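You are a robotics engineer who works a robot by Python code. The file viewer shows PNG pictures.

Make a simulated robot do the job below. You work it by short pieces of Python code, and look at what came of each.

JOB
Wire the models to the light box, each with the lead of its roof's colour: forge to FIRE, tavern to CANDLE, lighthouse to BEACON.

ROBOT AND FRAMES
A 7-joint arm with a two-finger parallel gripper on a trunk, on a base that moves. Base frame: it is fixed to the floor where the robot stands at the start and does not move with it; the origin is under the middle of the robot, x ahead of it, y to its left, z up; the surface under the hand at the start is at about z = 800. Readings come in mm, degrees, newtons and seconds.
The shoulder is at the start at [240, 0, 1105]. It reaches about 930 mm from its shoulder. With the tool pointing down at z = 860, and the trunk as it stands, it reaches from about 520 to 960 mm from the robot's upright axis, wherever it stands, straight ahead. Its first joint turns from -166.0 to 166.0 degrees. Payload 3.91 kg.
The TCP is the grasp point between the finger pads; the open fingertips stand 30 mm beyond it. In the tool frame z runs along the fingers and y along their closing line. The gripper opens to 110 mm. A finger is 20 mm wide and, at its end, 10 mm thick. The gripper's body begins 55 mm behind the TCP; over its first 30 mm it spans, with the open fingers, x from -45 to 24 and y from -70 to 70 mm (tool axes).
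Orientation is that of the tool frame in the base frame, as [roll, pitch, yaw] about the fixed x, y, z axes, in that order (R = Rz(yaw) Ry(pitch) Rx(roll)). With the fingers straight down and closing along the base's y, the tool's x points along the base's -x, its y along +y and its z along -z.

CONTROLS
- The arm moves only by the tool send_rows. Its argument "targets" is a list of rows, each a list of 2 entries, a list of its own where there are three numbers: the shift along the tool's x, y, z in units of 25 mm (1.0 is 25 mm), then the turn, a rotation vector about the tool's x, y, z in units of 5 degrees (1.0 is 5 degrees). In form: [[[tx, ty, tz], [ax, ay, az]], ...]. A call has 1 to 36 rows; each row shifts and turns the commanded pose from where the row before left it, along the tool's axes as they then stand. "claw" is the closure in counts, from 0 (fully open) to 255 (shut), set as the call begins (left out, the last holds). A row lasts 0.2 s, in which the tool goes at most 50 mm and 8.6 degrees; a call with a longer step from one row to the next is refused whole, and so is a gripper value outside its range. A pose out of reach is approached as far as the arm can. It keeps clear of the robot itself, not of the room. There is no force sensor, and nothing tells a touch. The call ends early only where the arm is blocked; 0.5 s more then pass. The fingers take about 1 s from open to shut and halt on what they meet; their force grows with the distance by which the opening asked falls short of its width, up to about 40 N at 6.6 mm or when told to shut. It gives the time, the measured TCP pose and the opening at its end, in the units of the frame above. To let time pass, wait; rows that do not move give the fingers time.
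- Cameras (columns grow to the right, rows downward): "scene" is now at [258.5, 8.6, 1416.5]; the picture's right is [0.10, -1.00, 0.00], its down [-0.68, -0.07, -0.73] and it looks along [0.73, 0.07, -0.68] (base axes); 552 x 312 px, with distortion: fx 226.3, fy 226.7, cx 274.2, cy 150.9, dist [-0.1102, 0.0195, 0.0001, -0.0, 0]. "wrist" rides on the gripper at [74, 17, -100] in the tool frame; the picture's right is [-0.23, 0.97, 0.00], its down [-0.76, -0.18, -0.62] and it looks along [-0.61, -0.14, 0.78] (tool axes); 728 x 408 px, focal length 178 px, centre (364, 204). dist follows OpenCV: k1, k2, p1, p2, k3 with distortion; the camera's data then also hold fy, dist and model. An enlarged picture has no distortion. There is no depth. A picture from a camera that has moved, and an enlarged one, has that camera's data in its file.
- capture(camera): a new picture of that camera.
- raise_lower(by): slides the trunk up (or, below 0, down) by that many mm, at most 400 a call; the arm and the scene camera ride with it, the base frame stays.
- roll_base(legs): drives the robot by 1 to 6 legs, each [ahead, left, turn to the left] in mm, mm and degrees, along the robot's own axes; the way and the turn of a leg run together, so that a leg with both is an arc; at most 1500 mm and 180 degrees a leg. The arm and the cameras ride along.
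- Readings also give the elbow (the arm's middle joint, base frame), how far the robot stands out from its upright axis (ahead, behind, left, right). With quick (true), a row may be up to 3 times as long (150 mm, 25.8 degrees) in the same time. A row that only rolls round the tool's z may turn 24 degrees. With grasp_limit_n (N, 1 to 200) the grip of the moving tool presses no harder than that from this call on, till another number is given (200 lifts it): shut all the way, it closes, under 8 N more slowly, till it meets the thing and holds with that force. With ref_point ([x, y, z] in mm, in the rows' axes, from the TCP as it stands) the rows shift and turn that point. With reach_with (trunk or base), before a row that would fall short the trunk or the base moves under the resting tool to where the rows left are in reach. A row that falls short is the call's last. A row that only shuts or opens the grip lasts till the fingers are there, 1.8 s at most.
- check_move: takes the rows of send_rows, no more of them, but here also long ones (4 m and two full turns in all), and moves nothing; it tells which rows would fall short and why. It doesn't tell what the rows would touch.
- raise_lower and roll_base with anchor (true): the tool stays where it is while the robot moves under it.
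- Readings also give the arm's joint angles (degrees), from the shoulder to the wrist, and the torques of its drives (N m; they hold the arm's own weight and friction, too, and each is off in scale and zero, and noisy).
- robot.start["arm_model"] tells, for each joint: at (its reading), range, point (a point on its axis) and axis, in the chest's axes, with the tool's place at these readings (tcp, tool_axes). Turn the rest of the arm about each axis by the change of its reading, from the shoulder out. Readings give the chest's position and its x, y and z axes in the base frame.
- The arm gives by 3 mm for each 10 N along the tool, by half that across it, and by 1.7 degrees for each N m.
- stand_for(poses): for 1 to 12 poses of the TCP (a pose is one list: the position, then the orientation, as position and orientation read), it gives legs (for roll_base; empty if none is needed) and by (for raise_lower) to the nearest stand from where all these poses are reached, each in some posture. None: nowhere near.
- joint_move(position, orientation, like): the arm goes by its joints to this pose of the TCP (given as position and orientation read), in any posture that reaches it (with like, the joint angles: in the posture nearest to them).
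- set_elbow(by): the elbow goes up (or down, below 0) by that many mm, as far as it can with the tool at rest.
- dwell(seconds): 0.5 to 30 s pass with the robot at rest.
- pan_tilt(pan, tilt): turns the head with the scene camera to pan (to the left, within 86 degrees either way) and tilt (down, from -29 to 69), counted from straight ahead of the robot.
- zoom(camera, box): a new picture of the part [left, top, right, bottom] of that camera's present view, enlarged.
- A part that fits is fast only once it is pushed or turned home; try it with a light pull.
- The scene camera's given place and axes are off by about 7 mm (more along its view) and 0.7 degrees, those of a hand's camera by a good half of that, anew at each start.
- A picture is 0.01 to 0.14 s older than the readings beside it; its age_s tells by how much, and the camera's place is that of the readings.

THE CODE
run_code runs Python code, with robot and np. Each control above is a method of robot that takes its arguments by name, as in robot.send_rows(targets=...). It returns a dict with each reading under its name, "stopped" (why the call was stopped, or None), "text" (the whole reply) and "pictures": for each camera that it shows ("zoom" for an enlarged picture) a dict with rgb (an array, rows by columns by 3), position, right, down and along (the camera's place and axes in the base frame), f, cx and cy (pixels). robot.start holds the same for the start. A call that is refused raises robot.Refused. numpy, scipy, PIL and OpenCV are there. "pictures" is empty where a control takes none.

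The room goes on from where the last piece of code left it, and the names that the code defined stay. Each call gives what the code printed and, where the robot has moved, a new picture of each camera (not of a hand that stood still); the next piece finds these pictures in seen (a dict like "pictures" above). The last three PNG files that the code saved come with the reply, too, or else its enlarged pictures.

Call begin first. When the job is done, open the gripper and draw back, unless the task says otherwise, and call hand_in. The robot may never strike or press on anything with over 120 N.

Request:
begin()

```text
The code runs in /workdir/runs/start0.
time_s: 0.0
position: [519.3, -307.6, 1135.3]
orientation: [180.0, 0.0, -180.0]
opening: 109.8
joint angles: [-6.1, 99.2, 60.3, 108.6, 70.3, 114.3, 70.8]
joint torques: [-0.6, 20.28, -11.18, -0.5, -0.13, -0.04, -0.1]
elbow: [594.6, 6.3, 1179.2]
trunk travel left (down, up): [-620.0, 62.0]
robot x, y, heading: [1.4, 0.2, 0.3]
stands out: [660.0, 340.0, 340.0, 379.0]
chest position: [138.9, 0.2, 1104.7]
chest axes: [[1.0, 0.0, 0.0], [0.0, 1.0, 0.0], [0.0, 0.0, 1.0]]
head pan, tilt: [5.6, 43.0]
at 0 s; pictures: scene, wrist
```

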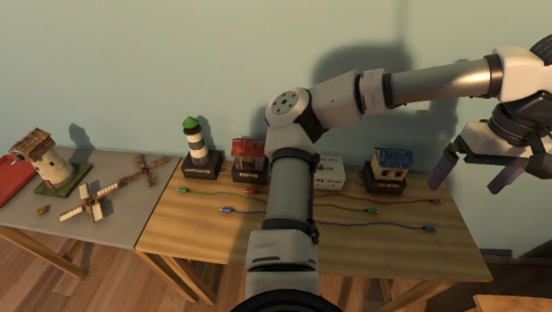

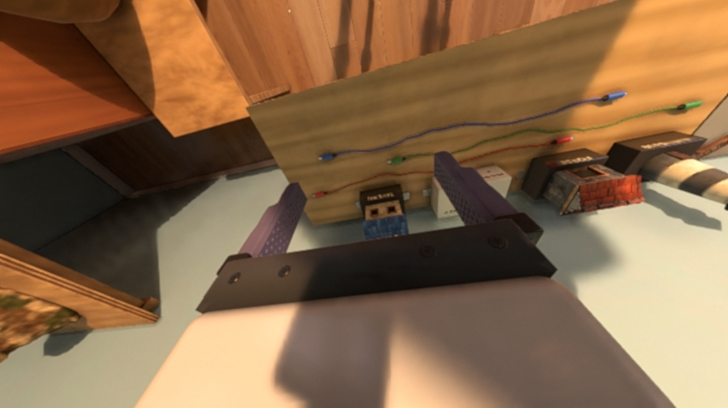

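```python
print(robot.start.keys())
print(robot.start['arm_model'])
for k,v in robot.start['pictures'].items():
    print(k,{a:b for a,b in v.items() if a!='rgb'})
r=robot.zoom(camera='scene',box=[160,100,310,230])
r=robot.zoom(camera='scene',box=[300,120,460,245])
r=robot.zoom(camera='wrist',box=[290,80,728,260])
```

```text
dict_keys(['stopped', 'text', 'time_s', 'position', 'orientation', 'opening', 'joint angles', 'joint torques', 'elbow', 'trunk travel left (down, up)', 'robot x, y, heading', 'stands out', 'chest position', 'chest axes', 'head pan, tilt', 'pictures', 'arm_model'])
{'at': [-6.08, 99.15, 60.34, 108.56, 70.35, 114.34, 70.83], 'range': [[-164.0, 164.0], [-66.0, 124.0], [-147.0, 147.0], [2.0, 147.0], [-164.0, 164.0], [-115.0, 115.0], [-172.0, 172.0]], 'point': [[100.0, 0.0, 100.0], [100.0, 0.0, 0.0], [206.0, 11.3, 17.2], [453.9, 6.9, 74.5], [452.4, -98.5, 132.8], [379.1, -309.1, 233.8], [379.1, -309.2, 163.8]], 'axis': [[0.0, 0.0, -1.0], [0.106, -0.9944, 0.0], [0.9817, 0.1046, 0.159], [0.1898, -0.4775, -0.8579], [-0.2994, -0.8603, 0.4125], [0.9444, -0.3287, -0.0001], [-0.0002, -0.0004, -1.0]], 'slides': [False, False, False, False, False, False, False], 'tcp': [379.1, -309.2, 28.8], 'tool_axes': [[-1.0, 0.0003, 0.0002], [0.0003, 1.0, -0.0004], [-0.0002, -0.0004, -1.0]]}
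scene {'position': array([ 258.5,    8.6, 1416.5]), 'right': array([ 0.0973, -0.9953,  0.    ]), 'down': array([-0.6783, -0.0663, -0.7318]), 'along': array([ 0.7283,  0.0712, -0.6815]), 'f': 226.3, 'cx': 274.2, 'cy': 150.9, 'fy': 226.7, 'dist': array([-1.102e-01,  1.950e-02,  1.000e-04, -0.000e+00,  0.000e+00]), 'model': 'radial', 'age_s': 0.025}
wrist {'position': array([ 446.5, -291.1, 1233.7]), 'right': array([2.286e-01, 9.735e-01, 8.000e-04]), 'down': array([ 0.7619, -0.1794,  0.6224]), 'along': array([ 0.606 , -0.1417, -0.7827]), 'f': 177.8, 'cx': 364.0, 'cy': 204.0, 'age_s': 0.043}
at 0 s; pictures: 002_zoom.png, 003_zoom.png, 004_zoom.png
```

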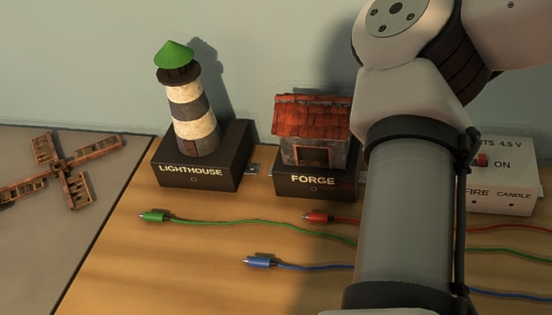

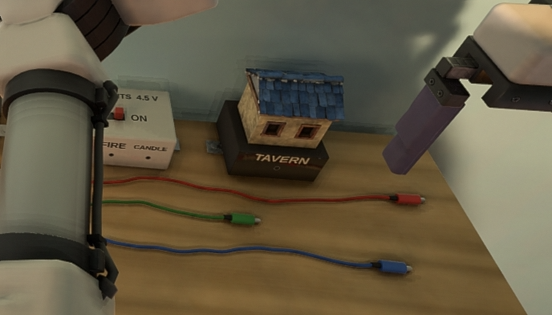

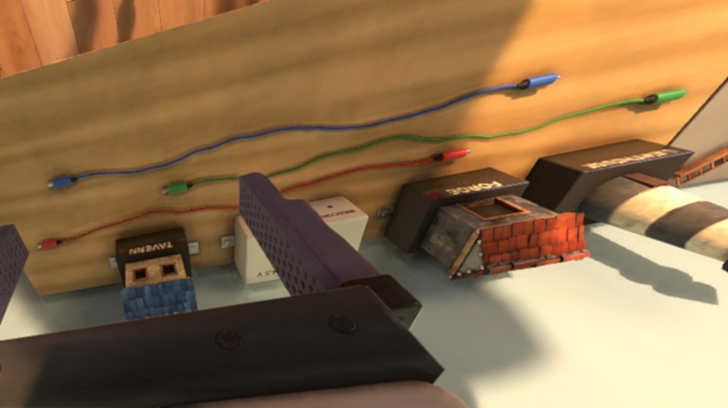

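```python
import cv2, json
from PIL import Image
from scipy.spatial.transform import Rotation as Rot
def Rm(o): return Rot.from_euler('xyz',o,degrees=True).as_matrix()
def ray(p,u,v):
    fy=p.get('fy',p['f'])
    if 'dist' in p and p['dist'] is not None and np.any(np.abs(p['dist'])>0):
        K=np.array([[p['f'],0,p['cx']],[0,fy,p['cy']],[0,0,1.]])
        xy=cv2.undistortPointsIter(np.array([[[u,v]]],float),K,np.array(p['dist'],float),None,None,(3,100,1e-9))[0,0]
    else:
        xy=[(u-p['cx'])/p['f'],(v-p['cy'])/fy]
    d=xy[0]*np.array(p['right'])+xy[1]*np.array(p['down'])+np.array(p['along'])
    return np.array(p['position'],float),d/np.linalg.norm(d)
def onz(p,u,v,z):
    o,d=ray(p,u,v); return o+d*(z-o[2])/d[2]
def onx(p,u,v,x):
    o,d=ray(p,u,v); return o+d*(x-o[0])/d[0]
def proj(p,P):
    q=np.array(P,float)-p['position']
    x,y,z=q@p['right'],q@p['down'],q@p['along']
    x/=z;y/=z
    if 'dist' in p and p['dist'] is not None:
        k=p['dist'];r2=x*x+y*y;s=1+k[0]*r2+k[1]*r2*r2+k[4]*r2**3
        x,y=x*s+2*k[2]*x*y+k[3]*(r2+2*x*x),y*s+k[2]*(r2+2*y*y)+2*k[3]*x*y
    return np.array([p['cx']+p['f']*x,p['cy']+p.get('fy',p['f'])*y])
def tri(obs):
    A=np.zeros((3,3));b=np.zeros(3);L=[]
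    for p,u,v in obs:
        o,d=ray(p,u,v);M=np.eye(3)-np.outer(d,d);A+=M;b+=M@o;L.append((M,o))
    P=np.linalg.solve(A,b)
    return P,[float(np.linalg.norm(M@(P-o))) for M,o in L]
np.set_printoptions(precision=2,suppress=True)
s0=robot.start['pictures']['scene']; w0=robot.start['pictures']['wrist']
for n,(u,v) in dict(gl=(182,190),bl=(226,210),rl=(251,192),gr=(373,211),rr=(435,201),br=(429,228),tfl=(136,250),tfr=(492,281),tbl=(182,157)).items():
    print(n,onz(s0,u,v,800))
z1=robot.zoom(camera='scene',box=[170,150,262,202])['pictures']['zoom']
z2=robot.zoom(camera='scene',box=[310,150,402,202])['pictures']['zoom']
z3=robot.zoom(camera='scene',box=[360,185,452,237])['pictures']['zoom']
print({a:b for a,b in z1.items() if a!='rgb'})
```

```text
gl [690.7  369.15 800.  ]
bl [630.83 197.75 800.  ]
rl [708.48 130.91 800.  ]
gr [ 669.06 -267.3   800.  ]
rr [ 722.28 -495.41  800.  ]
br [ 618.19 -434.4   800.  ]
tfl [468.66 423.76 800.  ]
tfr [ 464.69 -559.45  800.  ]
tbl [846.69 432.63 800.  ]
{'position': array([ 258.5,    8.6, 1416.5]), 'right': array([ 0.1, -1. ,  0. ]), 'down': array([-0.68, -0.07, -0.73]), 'along': array([ 0.73,  0.07, -0.68]), 'f': 1312.0, 'cx': 622.4, 'cy': 7.4, 'age_s': 0.025}
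at 0 s; pictures: 005_zoom.png, 006_zoom.png, 007_zoom.png
```

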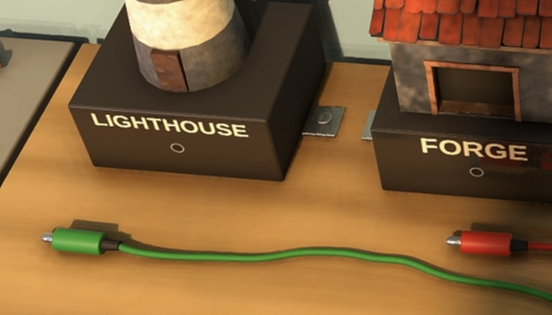

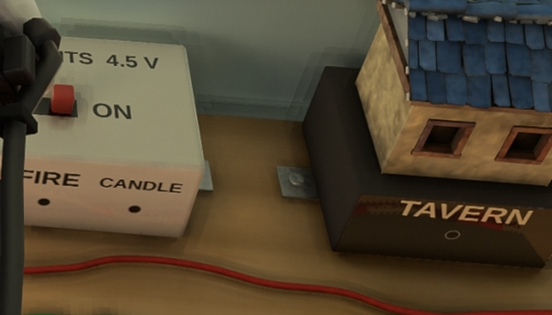

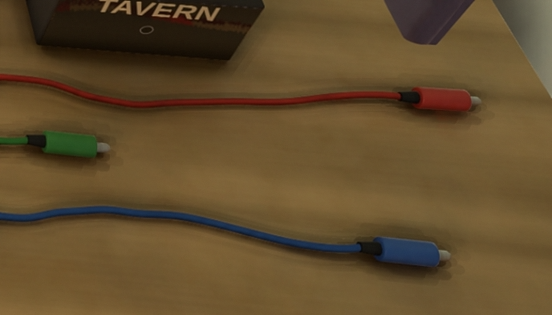

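```python
ST={'r':robot.start}
def upd(r):
    ST['r']=r; return r
def cur():
    r=ST['r']; return np.array(r['position'],float),Rm(r['orientation'])
def Rt(tilt=0,yaw=0):
    # tilt>0: fingers point forward-down (hand leans back toward robot); yaw about base z
    return Rot.from_euler('z',yaw,degrees=True).as_matrix()@Rot.from_euler('y',-tilt,degrees=True).as_matrix()@np.diag([-1.,1,-1])
def eul(R): return Rot.from_matrix(R).as_euler('xyz',degrees=True)
def mkrows(P0,R0,P1,R1,step=35,ast=6):
    rv=Rot.from_matrix(R0.T@R1).as_rotvec()
    n=int(max(1,np.ceil(np.linalg.norm(P1-P0)/step),np.ceil(np.degrees(np.linalg.norm(rv))/ast)))
    rows=[];R=R0.copy();dP=(np.array(P1,float)-P0)/n;dR=Rot.from_rotvec(rv/n).as_matrix()
    for i in range(n):
        rows.append([(R.T@dP/25).tolist(),(np.degrees(rv/n)/5).tolist()]);R=R@dR
    return rows
def show(r):
    print('t',r['time_s'],'pos',r['position'],'ori',r['orientation'],'open',r['opening'],'stop',r['stopped'],'q',r['joint angles'],'elb',r['elbow'])
def path_rows(wps,step=35,ast=6):
    P,R=cur();rows=[]
    for P1,R1 in wps:
        P1=np.array(P1,float)
        if R1 is None:R1=R
        rows+=mkrows(P,R,P1,R1,step,ast);P,R=P1,R1
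    return rows
def go(P1,R1=None,step=35,ast=6,verbose=True,**kw):
    return gop([(P1,R1)],step,ast,verbose,**kw)
def gop(wps,step=35,ast=6,verbose=True,**kw):
    rows=path_rows(wps,step,ast)
    while rows:
        r=upd(robot.send_rows(targets=rows[:36],**kw));rows=rows[36:]
        if r['stopped']: print('STOPPED',r['text']);break
    if verbose:show(r)
    return r
def chk(wps):
    return robot.check_move(targets=path_rows(wps,150,30))['text']
print(eul(Rt(0)),eul(Rt(30)))
print(chk([((600,-300,1020),Rt(20))]))
print(chk([((600,-300,1020),Rt(20)),((620,300,1020),Rt(20))]))
print(chk([((600,-300,1020),Rt(20)),((740,-330,850),Rt(30))]))
```

```text
[180.   0. 180.] [180.  30. 180.]
every row is in reach
every row is in reach
every row is in reach
at 0 s; pictures: scene, wrist
```

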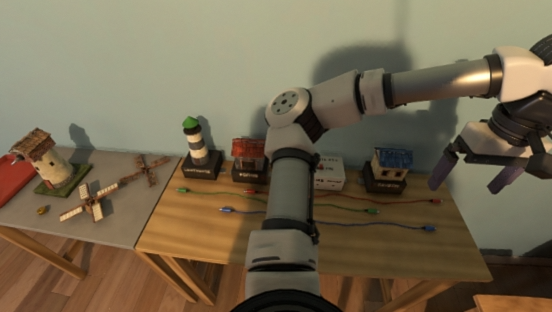

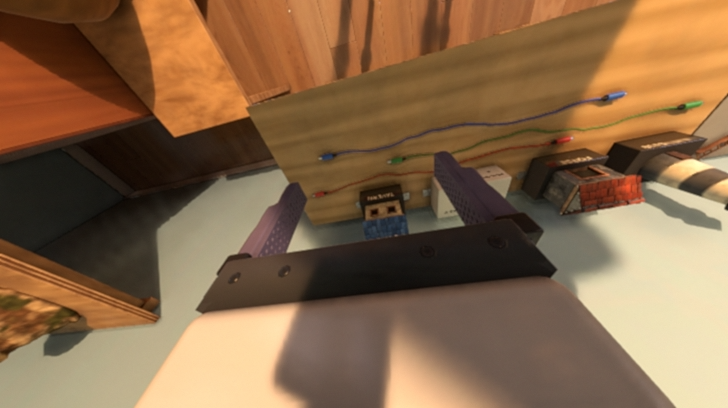

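```python
r=go((640,-300,960),Rt(0))
print(r['text'])
print({a:b for a,b in r['pictures'].get('wrist',{}).items() if a!='rgb'})
```

```text
t 1.9 pos [641.0, -300.0, 959.0] ori [180.0, -0.1, -180.0] open 109.8 stop None q [-15.0, 97.0, 86.8, 102.7, 82.3, 91.5, 92.0] elb [594.5, 59.1, 1149.8]
time_s: 1.9
position: [641.0, -300.0, 959.0]
orientation: [180.0, -0.1, -180.0]
opening: 109.8
joint angles: [-15.0, 97.0, 86.8, 102.7, 82.3, 91.5, 92.0]
joint torques: [0.5, 22.88, -12.56, 0.37, -0.01, -0.04, -0.18]
elbow: [594.5, 59.1, 1149.8]
joints allow a turn about the tool's z of: [80.0, -270.0]
trunk travel left (down, up): [-620.0, 62.0]
robot x, y, heading: [1.4, 0.2, 0.3]
stands out: [687.0, 340.0, 340.0, 370.0]
chest position: [139.8, -0.8, 1104.4]
chest axes: [[1.0, 0.0, 0.0001], [0.0, 1.0, -0.0001], [-0.0001, 0.0001, 1.0]]
head pan, tilt: [5.6, 43.0]
{}
at 2 s; pictures: scene, wrist
```

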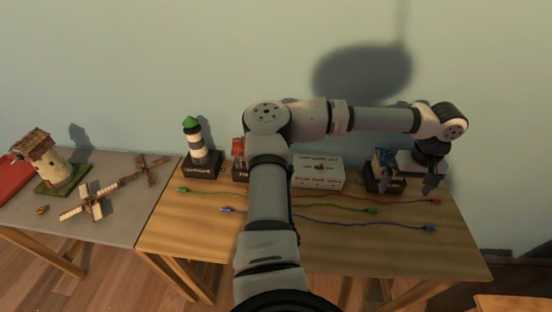

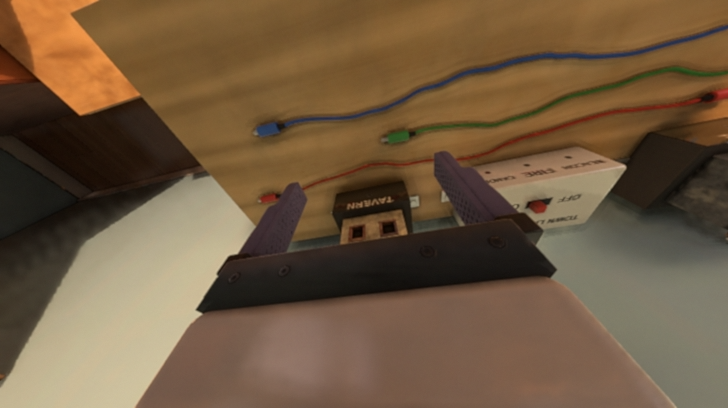

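```python
def zm(cam,u,v,w):
    W,H=(728,408) if cam=='wrist' else (552,312)
    h=w*H/W
    l=min(max(u-w/2,0),W-w);t=min(max(v-h/2,0),H-h)
    p=robot.zoom(camera=cam,box=[int(round(l)),int(round(t)),int(round(l+w)),int(round(t+h))])['pictures']['zoom']
    p['tcp']=cur()
    return p
a1=zm('scene',318,172,92)
a2=zm('wrist',540,180,180)
a3=zm('wrist',380,170,180)
print({a:b for a,b in a2.items() if a!='rgb'},a2['rgb'].shape)
```

```text
{'position': array([ 568. , -283.1, 1059.3]), 'right': array([ 0.23,  0.97, -0.  ]), 'down': array([ 0.76, -0.18,  0.62]), 'along': array([ 0.61, -0.14, -0.78]), 'f': 719.2, 'cx': -347.8, 'cy': 301.1, 'age_s': 0.038, 'tcp': (array([ 641., -300.,  959.]), array([[-1., -0., -0.],
       [-0.,  1.,  0.],
       [ 0.,  0., -1.]]))} (408, 728, 3)
at 2 s; pictures: 014_zoom.png, 015_zoom.png, 016_zoom.png
```

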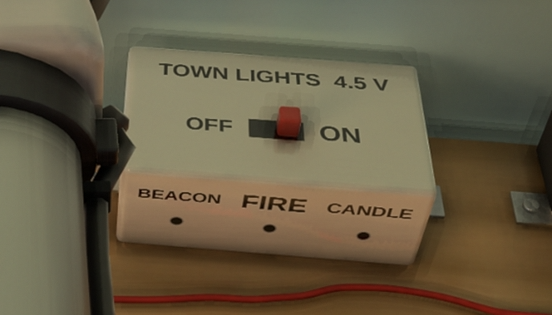

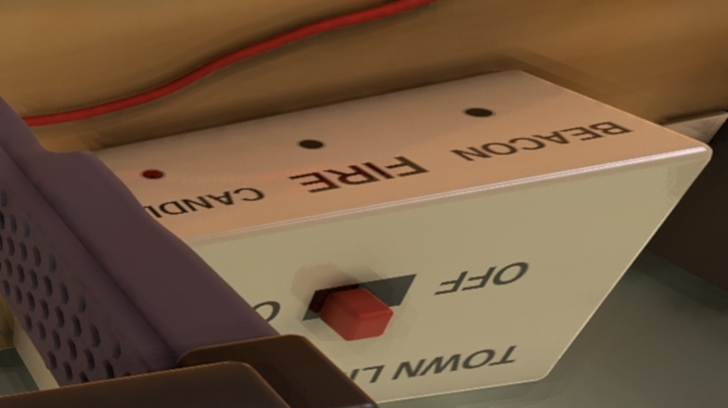

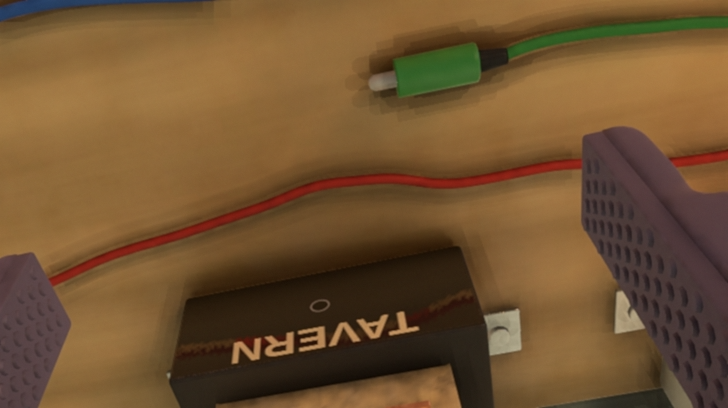

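```python
S={}
for n,(p,q) in dict(beacon=((176,220.5),(479,112)),fire=((269,228),(311,144)),candle=((363,236),(153,174))).items():
    P,e=tri([(a1,*p),(a2,*q)]);S[n]=P;print(n,P,e)
P,e=tri([(z2,452,235),(a3,320,305)]);print('tavern',P,e);S['tavern']=P
print('corner',tri([(a1,118,242),(a2,519,71)]))
print('green tip',tri([(z3,108,148),(a3,370,83)]))
```

```text
beacon [731.4  -36.25 832.51] [3.010889968174988, 3.0108899681750985]
fire [731.1  -87.53 832.79] [2.838838997276918, 2.8388389972767585]
candle [ 730.47 -138.73  833.29] [2.556576525538799, 2.556576525538697]
tavern [ 726.21 -311.73  838.19] [1.9455997577582755, 1.9455997577584625]
corner (array([732.49,  -5.24, 809.35]), [2.223111605756267, 2.2231116057561935])
green tip (array([ 654.35, -278.38,  818.58]), [1.7047254886924197, 1.7047254886922099])
at 2 s; pictures: none, as the robot has not moved
```

```python
def wcam():
    p=robot.capture(camera='wrist')['pictures']['wrist'];p['tcp']=cur();return p
def zat(P,w=121,p=None):
    if p is None:p=wcam()
    u,v=proj(p,P);return zm('wrist',u,v,w)
def blob(p,P,rad=60):
    u,v=proj(p,P);g=cv2.GaussianBlur(p['rgb'].astype(np.float32).sum(2),(0,0),1.0)
    H,W=g.shape
    l,t=int(max(u-rad,0)),int(max(v-rad,0));sub=g[t:int(min(v+rad,H)),l:int(min(u+rad,W))]
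    if sub.size<400:return None
    bg=np.percentile(sub,70);lo=np.percentile(sub,0.5)
    m=(sub<(bg+lo)/2).astype(np.uint8)
    n,lab,st,ce=cv2.connectedComponentsWithStats(m)
    best=None
    for i in range(1,n):
        x,y,w,h,a=st[i]
        if a<40 or x==0 or y==0 or x+w==sub.shape[1] or y+h==sub.shape[0]:continue
        c=max(cv2.findContours((lab==i).astype(np.uint8),cv2.RETR_EXTERNAL,cv2.CHAIN_APPROX_NONE)[0],key=len)
        if len(c)<10:continue
        el=cv2.fitEllipse(c);fill=a/(np.pi*(el[1][0]+1)*(el[1][1]+1)/4)
        if not .9<fill<1.1:continue
        d=np.hypot(ce[i][0]+l-u,ce[i][1]+t-v)
        if best is None or d<best[0]:best=(d,ce[i][0]+l,ce[i][1]+t,el[1])
    return best
OBS=[]
def look_box(tiles):
    p=wcam()
    for n in ['beacon','fire','candle']:
        u,v=proj(p,S[n])
        if not(15<u<713 and 15<v<393):continue
        z=zm('wrist',u,v,121);b=blob(z,S[n])
        uu,vv=proj(z,S[n]) if b is None else b[1:3]
        im=z['rgb'].copy()
        if b is not None:
            OBS.append((n,z,b[1],b[2],b[3]));cv2.drawMarker(im,(int(round(uu)),int(round(vv))),(0,255,0),0,9,1)
        im=cv2.copyMakeBorder(im,60,60,60,60,0)
        tiles.append(im[int(np.clip(vv,0,407)):int(np.clip(vv,0,407))+120,int(np.clip(uu,0,727)):int(np.clip(uu,0,727))+120])
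        print(n,None if b is None else np.round([b[0],b[1],b[2],*b[3]],1))
def mosaic(tiles,nc,fn):
    while len(tiles)%nc:tiles.append(np.zeros_like(tiles[0]))
    Image.fromarray(np.vstack([np.hstack(tiles[i:i+nc]) for i in range(0,len(tiles),nc)])).save(fn)
tiles=[]
for P,R in [((640,-200,960),Rt(10)),((660,-90,930),Rt(10)),((660,-90,890),Rt(30))]:
    go(P,R);robot.dwell(seconds=0.5);look_box(tiles)
mosaic(tiles,6,'m.png')
```

```text
t 3.0 pos [638.1, -202.5, 959.3] ori [179.9, 9.9, 179.9] open 109.8 stop None q [-31.9, 99.5, 86.2, 120.6, 90.0, 88.3, 90.9] elb [559.8, 155.6, 1164.0]
beacon [ 20.4 376.5 184.5  15.4  31.5]
fire [ 49.2 316.7 217.4   6.2  20.2]
candle [ 19.7 375.2 189.5  15.4  26.3]
t 4.8 pos [659.8, -90.8, 930.3] ori [180.0, 9.9, 179.9] open 109.8 stop None q [-49.5, 96.8, 88.8, 124.9, 93.4, 84.6, 104.1] elb [498.8, 250.2, 1148.8]
beacon [ 26.1 384.1 188.3  18.2  30.2]
fire [ 26.1 384.2 186.8  17.6  28.3]
candle [ 26.6 385.4 188.6  16.9  26.8]
t 6.5 pos [660.9, -90.1, 889.7] ori [-179.8, 30.1, -179.9] open 109.8 stop None q [-51.8, 93.1, 99.9, 136.3, 125.5, 79.3, 90.0] elb [488.6, 257.2, 1125.3]
beacon [ 37.4 379.8 170.4  28.8  35.5]
fire [ 36.2 379.3 170.4  27.4  32.8]
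candle [ 35.8 378.5 173.   26.1  31.6]
at 7 s; pictures: scene, wrist, m.png
```

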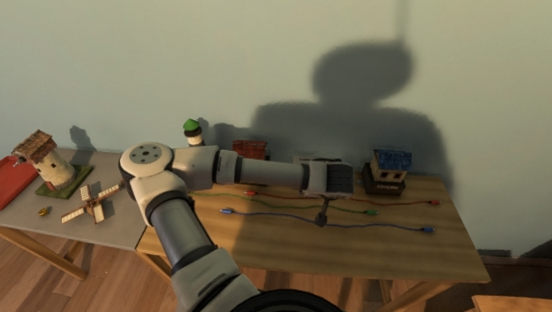

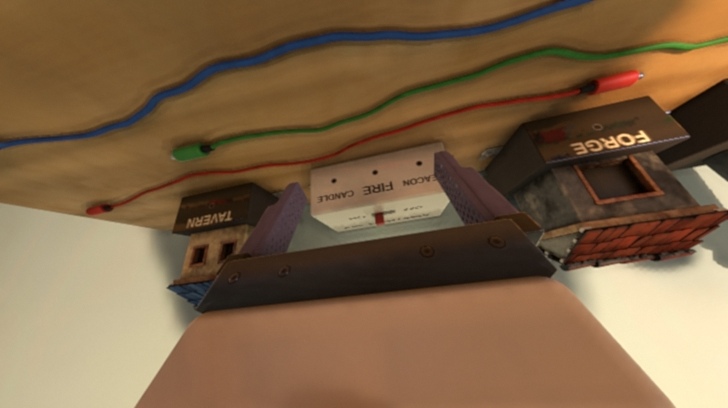

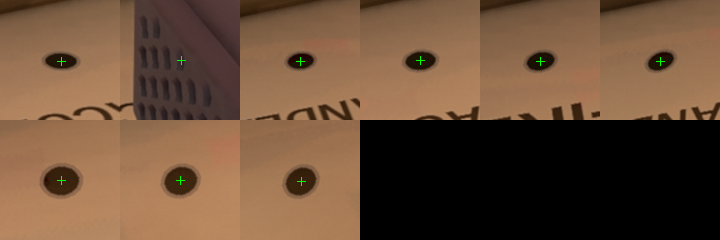

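```python
del OBS[1]
def dw(s=0.5):
    return upd(robot.dwell(seconds=s))
show(dw())
tiles=[]
for P,R in [((670,-90,900),Rt(0)),((660,-130,900),Rt(15,35)),((665,-50,900),Rt(15,-35)),((670,-90,930),Rt(0,-75)),((600,-90,900),Rt(30,0)),((660,-110,940),Rt(0,60))]:
    c=chk([(P,R)])
    if 'every row' not in c: print(c);continue
    go(P,R,verbose=False);show(dw());look_box(tiles)
mosaic(tiles,6,'m.png')
```

```text
t 7.5 pos [660.8, -89.8, 889.4] ori [-179.9, 30.1, -180.0] open 109.8 stop None q [-51.8, 93.1, 99.9, 136.3, 125.5, 79.3, 90.0] elb [488.6, 257.2, 1125.3]
t 9.5 pos [670.8, -89.2, 902.1] ori [180.0, -0.1, -180.0] open 109.8 stop None q [-46.4, 93.4, 93.4, 116.4, 88.4, 85.5, 110.1] elb [511.8, 235.7, 1134.8]
beacon [ 34.2 391.5 182.5  19.1  34.6]
fire [ 35.7 392.4 181.4  18.6  31.6]
candle [ 37.7 397.8 183.4  17.1  30.5]
t 11.8 pos [660.0, -129.4, 898.7] ori [-179.8, 15.4, -145.0] open 109.8 stop None q [-37.6, 98.7, 96.0, 122.6, 99.3, 87.8, 59.4] elb [544.5, 190.0, 1154.1]
beacon [ 29.1 383.2 179.9  16.8  27.7]
fire [ 31.9 383.2 178.2  19.7  29. ]
candle [ 35.3 387.3 181.7  22.4  32.3]
t 15.4 pos [663.5, -48.9, 901.0] ori [-179.9, 14.9, 145.3] open 109.8 stop None q [-60.6, 97.2, 94.4, 127.7, 95.3, 69.5, 146.1] elb [445.9, 293.6, 1145.0]
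beacon [ 45.9 387.  163.7  22.5  37.2]
fire [ 38.8 384.7 172.2  17.9  30.3]
candle [ 34.7 381.8 177.2  14.   26.4]
would fall short: row 2 (row 2: joint 7 at its end (1 is at the shoulder); short by 19.0 mm and 15.0 degrees; another posture of the arm reaches the last pose; with reach_with the robot looks for a place from which the rows are in reach)
t 17.7 pos [599.4, -90.3, 899.6] ori [179.9, 30.0, 180.0] open 109.8 stop None q [-53.1, 95.1, 97.7, 146.7, 123.8, 84.4, 82.7] elb [485.5, 263.1, 1131.6]
beacon [ 32.1 378.6 175.7  23.   27.2]
fire [ 31.5 382.5 176.6  22.7  25.5]
candle [ 31.3 379.  175.4  21.9  25. ]
t 21.0 pos [660.5, -111.2, 940.7] ori [179.9, 0.2, -120.2] open 109.8 stop None q [-43.3, 87.7, 84.0, 116.9, 89.4, 96.6, 46.6] elb [525.0, 220.4, 1102.9]
beacon [ 12.2 373.7 201.9  10.4  24.3]
fire [ 15.1 376.8 202.9  12.4  27. ]
candle [ 19.3 385.9 209.7  14.2  30.5]
at 21 s; pictures: scene, wrist, m.png
```

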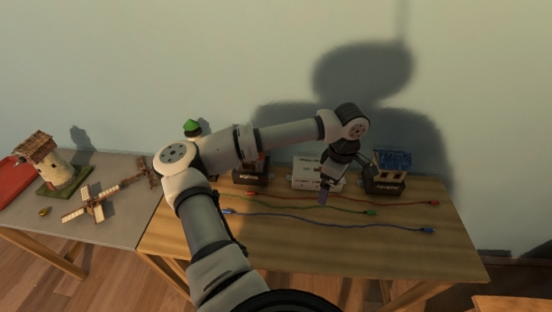

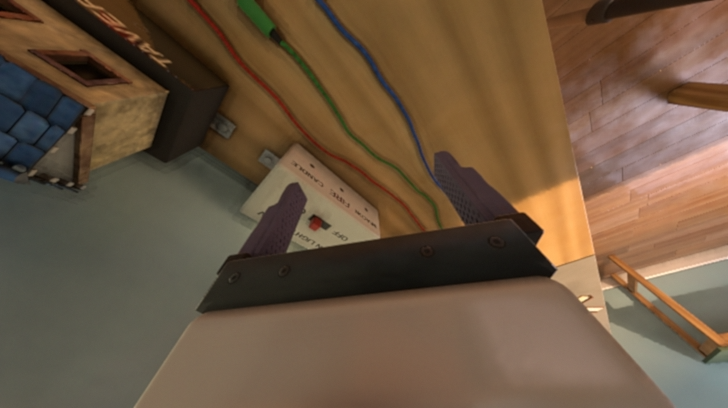

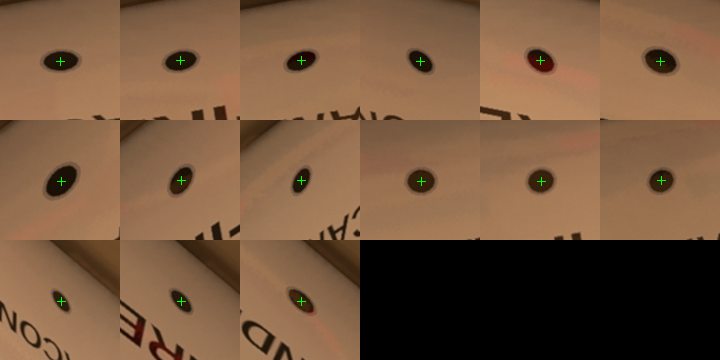

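```python
from scipy.optimize import least_squares
def corr(p,c=None):
    if c is None:c=CAL
    C=np.array([p['right'],p['down'],p['along']],float).T
    U,_,Vt=np.linalg.svd(C);C=U@Vt
    q=dict(p);q['position']=np.array(p['position'])+C@c[:3]
    C2=C@Rot.from_rotvec(np.radians(c[3:6])).as_matrix()
    q['right'],q['down'],q['along']=C2.T
    return q
def fit(OBS,names,S0,prior=True):
    def res(x):
        r=[]
        for n,z,u,v,*_ in OBS:
            P=x[6+3*names.index(n):9+3*names.index(n)]
            q=corr(z,x[:6]);o,d=ray(q,u,v);w=P-o;e=w-d*(w@d)
            a=np.cross(d,q['down']);a/=np.linalg.norm(a);b=np.cross(d,a)
            r+=[e@a,e@b]
        r+=list(x[:3]/4*0.3)+list(x[3:6]/0.4*0.3)
        return np.array(r)
    x0=np.r_[np.zeros(6),np.concatenate([S0[n] for n in names])]
    s=least_squares(res,x0);J=s.jac;cov=np.linalg.inv(J.T@J)*0.3**2
    return s.x,s.fun[:-6].reshape(-1,2),np.sqrt(np.diag(cov))
names=['beacon','fire','candle']
x,rs,sd=fit(OBS,names,S)
print(x[:6],sd[:6]);print(x[6:].reshape(-1,3),sd[6:]);print(rs.T, rs.std())
CAL=x[:6]
for i,n in enumerate(names):S[n]=x[6+3*i:9+3*i]
for n,z,u,v,el in OBS: print(n,round(el[1]*np.dot(S[n]-corr(z)['position'],z['along'])/z['f'],2),end='; ')
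```

```text
[-1.85  0.27  2.78  0.53 -0.06  0.44] [0.64 0.75 0.7  0.15 0.15 0.1 ]
[[ 733.01  -32.38  823.32]
 [ 732.48  -84.25  823.18]
 [ 732.17 -135.93  823.06]] [0.34 0.31 0.55 0.3  0.25 0.55 0.26 0.25 0.55]
[[ 0.44  0.22  0.21  0.09 -0.12 -0.89 -0.92 -0.94  0.59  0.66  0.56  0.84
   0.88  0.85  0.18  0.02 -0.24 -0.38 -0.23 -0.17 -0.55 -0.52 -0.57]
 [ 0.5   0.45  0.63  0.7   0.6   0.55  0.55  0.44 -0.52 -0.46 -0.54 -1.24
  -0.91 -0.72 -0.06 -0.06 -0.17 -0.08 -0.16 -0.39 -0.1   0.41  0.64]] 0.5581799564736994
beacon 7.65; candle 6.74; beacon 6.77; fire 6.53; candle 6.36; beacon 6.83; fire 6.53; candle 6.5; beacon 6.89; fire 6.51; candle 6.48; beacon 6.56; fire 6.39; candle 6.58; beacon 6.93; fire 6.47; candle 6.36; beacon 6.72; fire 6.45; candle 6.5; beacon 6.35; fire 6.47; candle 6.63;
at 21 s; pictures: none, as the robot has not moved
```

```python
go((660,-270,900),Rt(0),verbose=False);show(dw())
wA=wcam()
gA=zm('wrist',*proj(corr(wA),(655,-265,808)),121)
tA=zm('wrist',*proj(corr(wA),(728,-308,823)),121)
rA=zm('wrist',*proj(corr(wA),(705,-480,808)),121)
```

```text
t 23.8 pos [659.9, -269.7, 897.9] ori [-179.9, -0.2, 179.9] open 109.8 stop None q [-19.2, 87.4, 88.1, 103.9, 91.9, 92.3, 95.5] elb [591.3, 84.7, 1089.8]
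at 24 s; pictures: scene, wrist, 077_zoom.png, 078_zoom.png, 079_zoom.png
```

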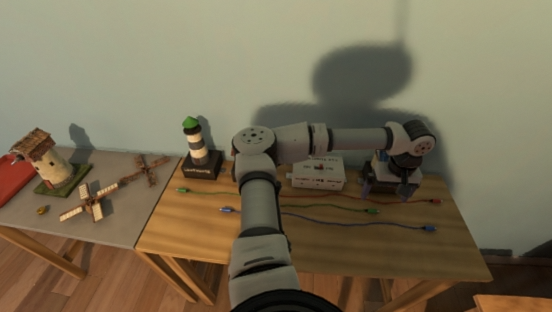

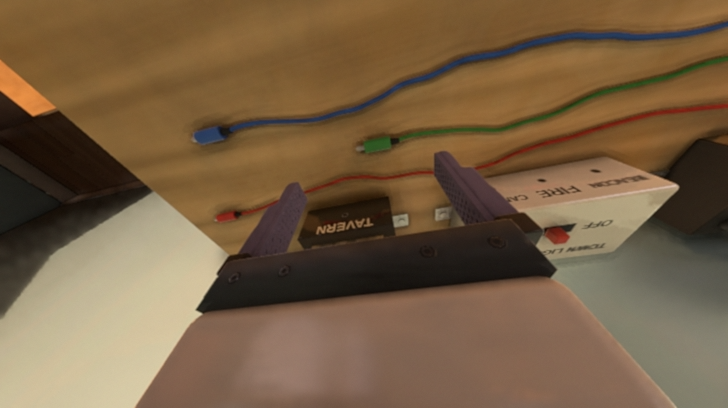

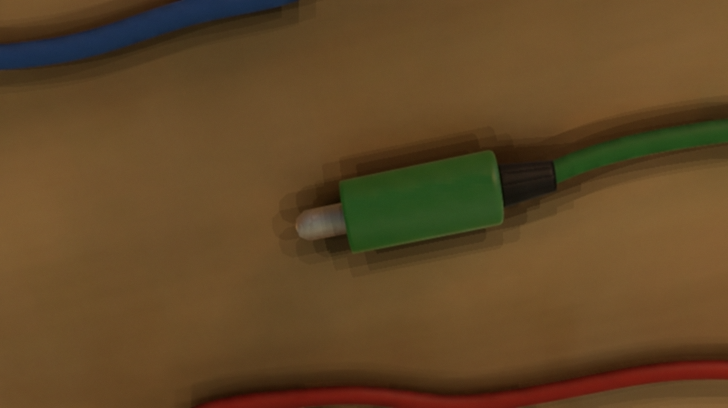

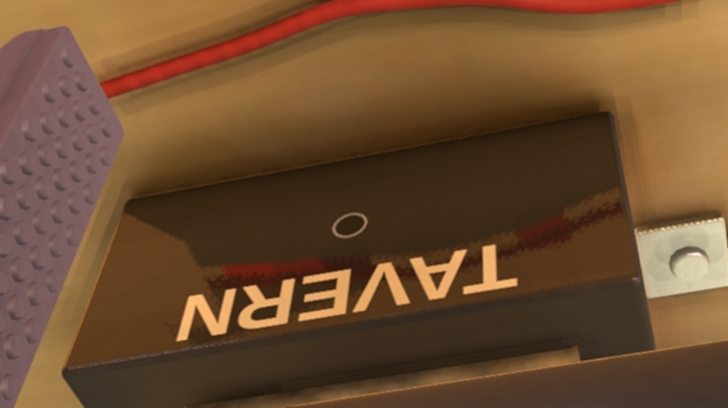

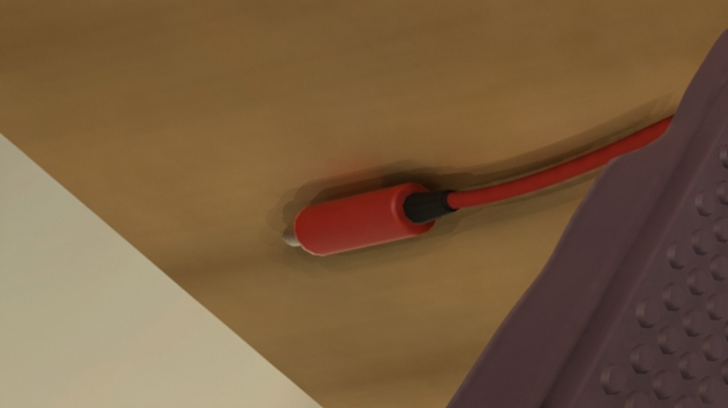

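```python
go((660,-290,870),Rt(30),verbose=False);show(dw())
wB=wcam()
gB=zm('wrist',*proj(corr(wB),(655,-265,808)),121)
tB=zm('wrist',*proj(corr(wB),(728,-308,823)),121)
sB=zm('scene',*proj(s0,(660,-290,900)),92)
```

```text
t 25.9 pos [660.9, -291.2, 871.7] ori [-179.8, 30.1, -179.8] open 109.8 stop None q [-15.9, 91.8, 98.8, 117.6, 122.0, 88.2, 75.4] elb [596.5, 63.1, 1103.2]
at 26 s; pictures: scene, wrist, 084_zoom.png, 085_zoom.png, 086_zoom.png
```

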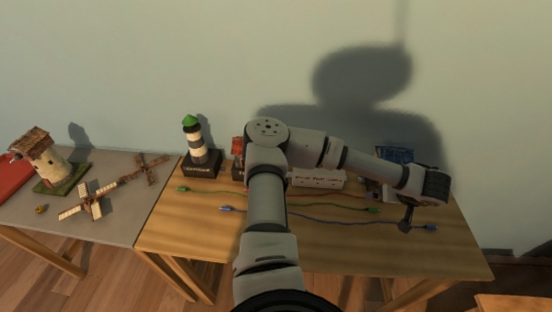

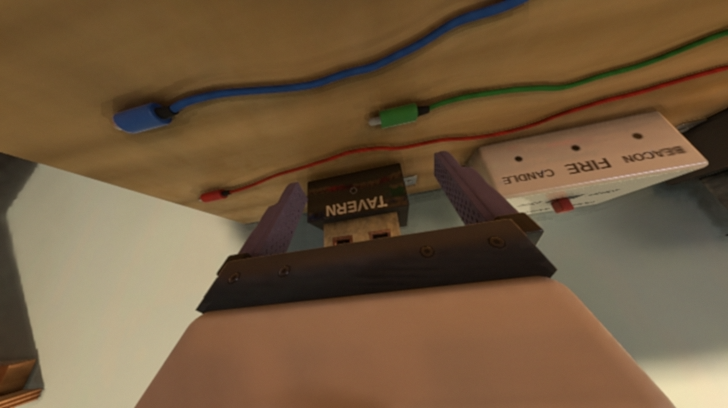

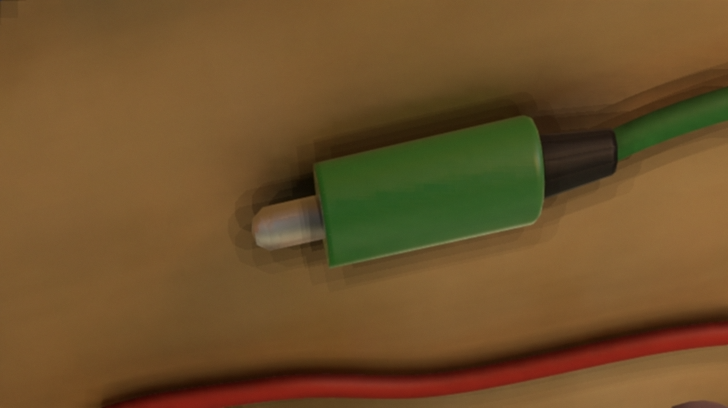

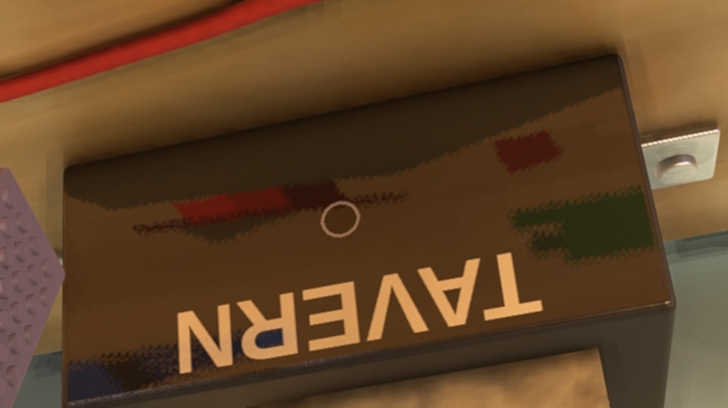

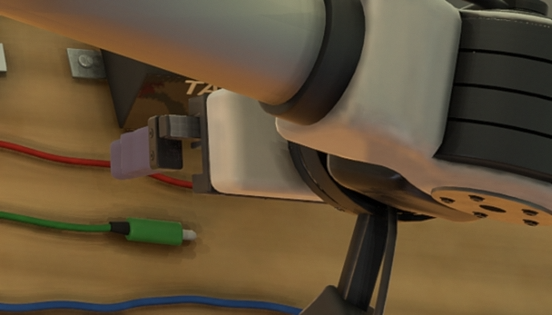

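```python
def T(*obs):
    P,e=tri([(corr(p),u,v) for p,u,v in obs]);return P,np.round(e,2)
print('tav sock',T((tA,350,225),(tB,340,219)))
print('tav bl',T((tA,611,112),(tB,620,55)),T((tA,126,201),(tB,65,168)))
print('tav top',T((tA,637,281),(tB,671,303)),T((tA,63,371),(tB,64,404)))
print('g tip',T((gA,296,227),(gB,252,231)))
print('g relief',T((gA,555,175),(gB,616,146)))
print('g front',T((gA,346,217),(gB,322,214)))
S['tavern']=T((tA,350,225),(tB,340,219))[0]
go((640,-200,930),Rt(20),verbose=False)
go((650,120,900),Rt(10),verbose=False);show(dw())
wC=wcam()
fC=zm('wrist',*proj(corr(wC),(735,120,823)),121)
rC=zm('wrist',*proj(corr(wC),(700,130,808)),121)
bC=zm('wrist',*proj(corr(wC),(625,200,808)),121)
```

```text
tav sock (array([ 733.75, -313.61,  822.29]), array([0.73, 0.73]))
tav bl (array([ 734.95, -253.56,  798.02]), array([0.76, 0.76])) (array([ 734.06, -372.86,  797.  ]), array([0.26, 0.26]))
tav top (array([ 736.61, -254.7 ,  851.1 ]), array([0.76, 0.76])) (array([ 735.89, -373.87,  849.42]), array([0.3, 0.3]))
g tip (array([ 657.96, -278.93,  804.02]), array([0.85, 0.85]))
g relief (array([ 660.06, -230.71,  803.13]), array([0.61, 0.61]))
g front (array([ 658.46, -269.42,  803.65]), array([0.78, 0.78]))
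t 30.3 pos [649.5, 120.9, 898.7] ori [-179.7, 9.8, -179.8] open 109.8 stop None q [-80.7, 93.9, 90.7, 125.2, 94.0, 80.0, 134.6] elb [334.6, 348.8, 1119.4]
at 30 s; pictures: scene, wrist, 092_zoom.png, 093_zoom.png, 094_zoom.png
```

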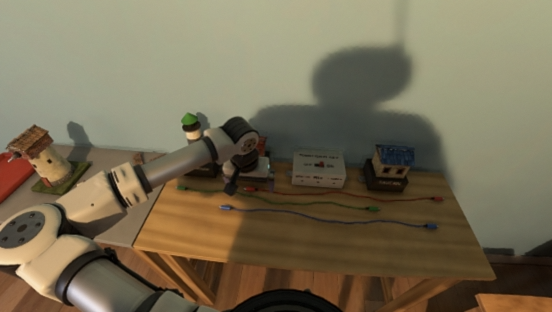

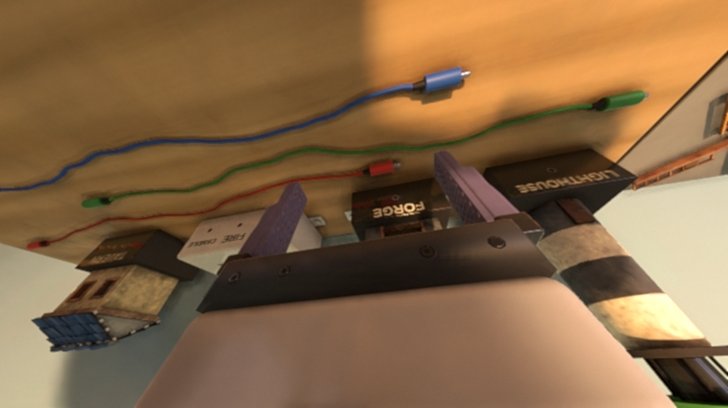

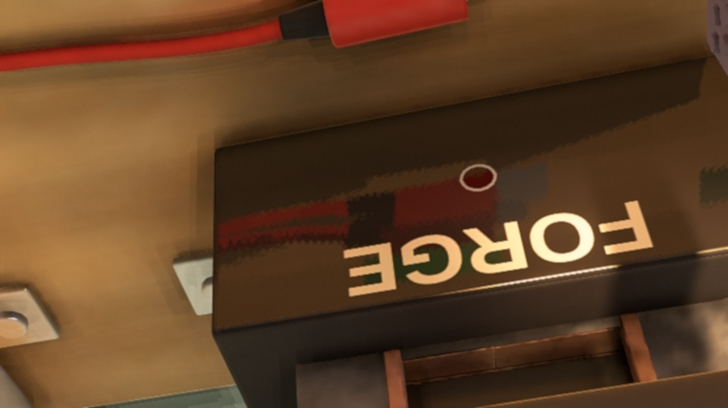

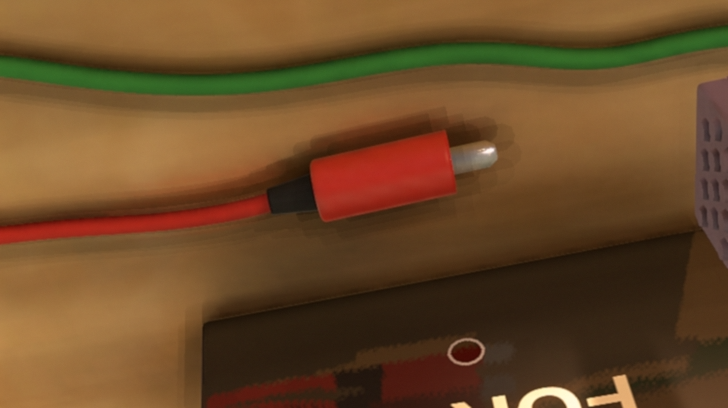

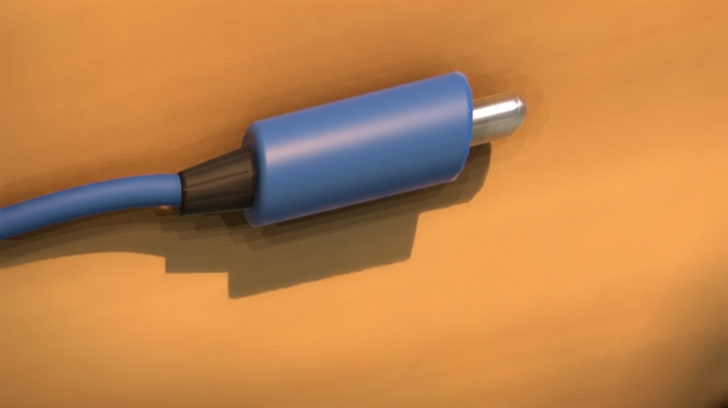

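```python
go((620,60,1000),Rt(20),verbose=False);go((600,-100,1000),Rt(20))
ims=[]
for pan,tilt in [(80,55),(40,45),(-80,55),(-40,45)]:
    upd(robot.pan_tilt(pan=pan,tilt=tilt));ims.append(robot.capture(camera='scene')['pictures']['scene']['rgb'])
upd(robot.pan_tilt(pan=5,tilt=48))
mosaic(ims,2,'m.png')
print('forge',onx(corr(fC),478,178,734),'redL',onz(corr(rC),497,153,804),onz(corr(rC),270,200,804),'blueL',onz(corr(bC),526,110,804),onz(corr(bC),180,193,804))
```

```text
t 33.0 pos [600.4, -102.5, 1000.5] ori [-180.0, 20.4, -179.5] open 109.8 stop None q [-53.6, 108.6, 78.1, 138.3, 89.4, 82.8, 91.6] elb [468.8, 250.6, 1216.9]
forge [734.   145.74 822.15] redL [697.44 158.46 804.  ] [697.17 111.54 804.  ] blueL [619.94 222.92 804.  ] [618.63 175.09 804.  ]
at 42 s; pictures: scene, wrist, m.png
```

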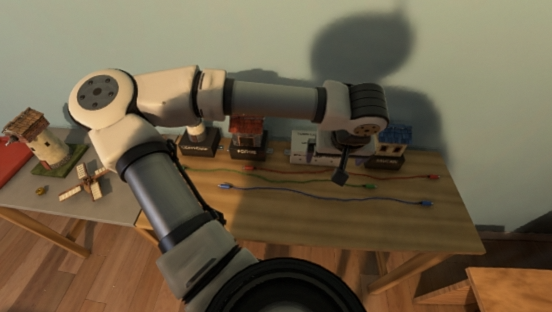

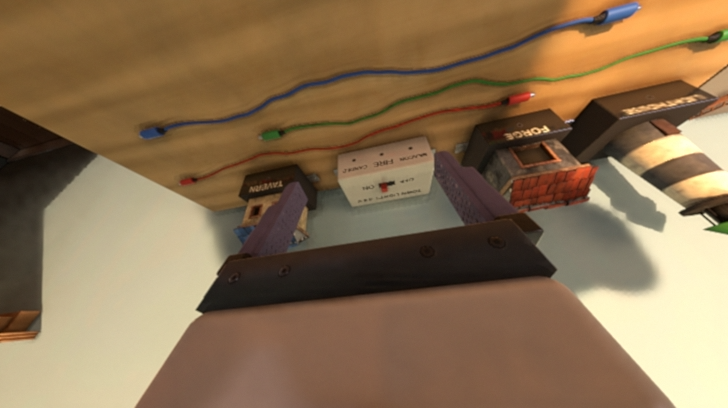

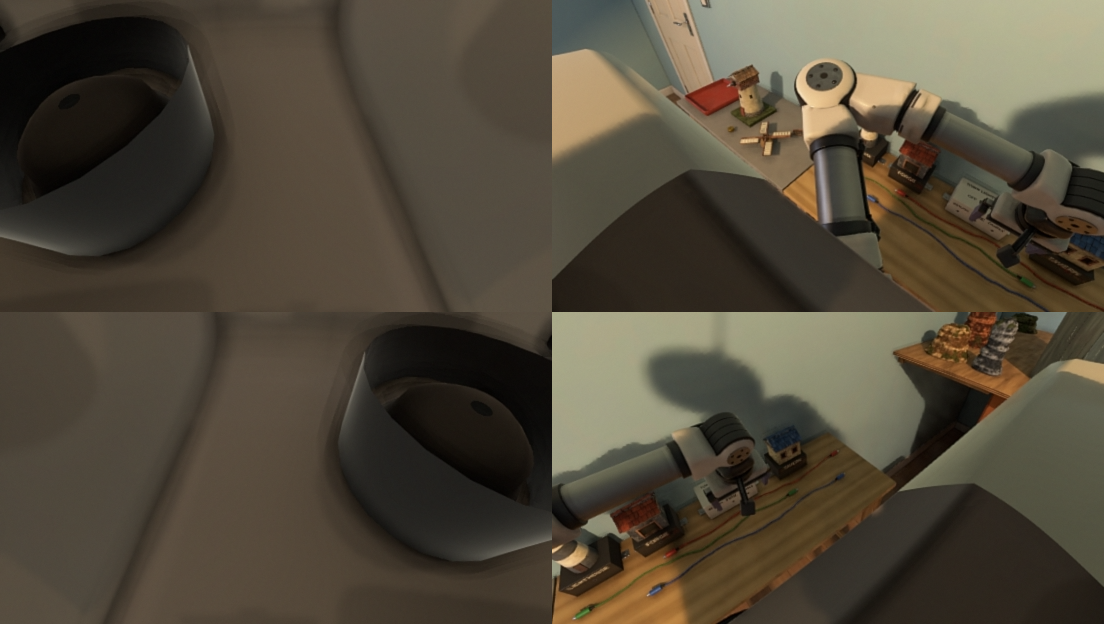

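```python
print('shelf',tri([(s0,473,296),(w0,175,137)]))
ims=[]
for pan,tilt in [(80,15),(55,25),(-80,15),(-55,25)]:
    upd(robot.pan_tilt(pan=pan,tilt=tilt));ims.append(robot.capture(camera='scene')['pictures']['scene']['rgb'])
upd(robot.pan_tilt(pan=5,tilt=45))
mosaic(ims,2,'m.png')
print(chk([((660,340,950),Rt(20))]))
print(chk([((660,340,950),Rt(20)),((715,315,846),Rt(20))]))
```

```text
shelf (array([ 389.68, -249.82, 1189.26]), [83.04818328563839, 83.04818328563849])
every row is in reach
every row is in reach
at 50 s; pictures: scene, wrist, m.png
```

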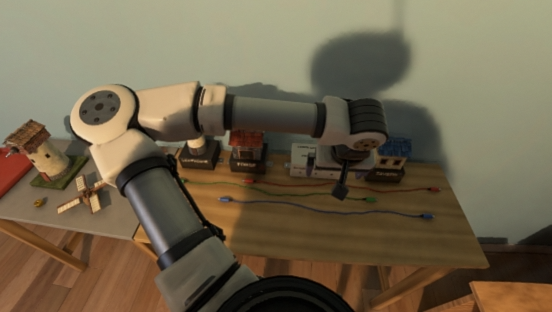

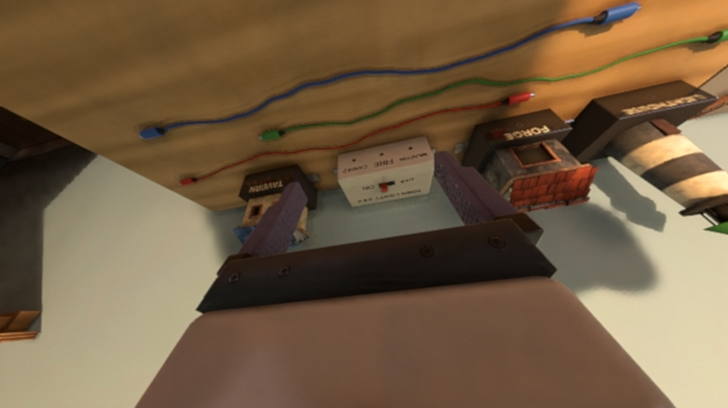

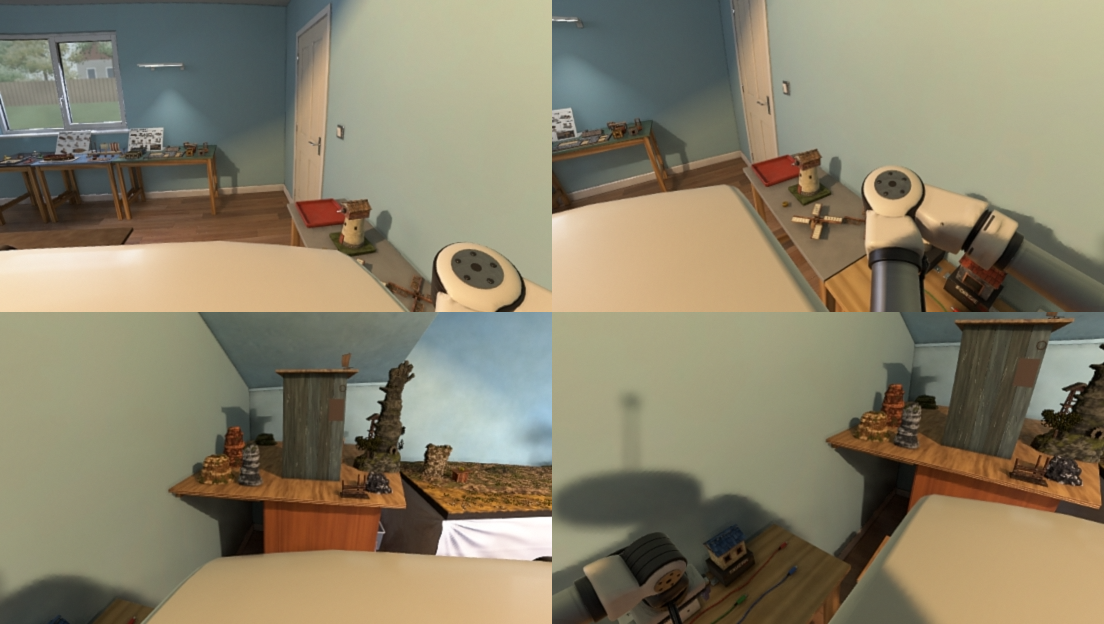

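```python
go((620,200,980),Rt(10),verbose=False);go((650,320,900),Rt(10),verbose=False);show(dw())
wD=wcam()
lD=zm('wrist',*proj(corr(wD),(734,315,823)),121)
gD=zm('wrist',*proj(corr(wD),(680,370,804)),121)
sD=zm('scene',205,140,140)
```

```text
t 54.7 pos [648.9, 321.4, 900.5] ori [179.8, 10.0, 179.9] open 109.8 stop None q [-93.4, 90.8, 90.9, 105.4, 91.8, 79.2, 167.7] elb [253.6, 361.4, 1109.5]
at 55 s; pictures: scene, wrist, 124_zoom.png, 125_zoom.png, 126_zoom.png
```

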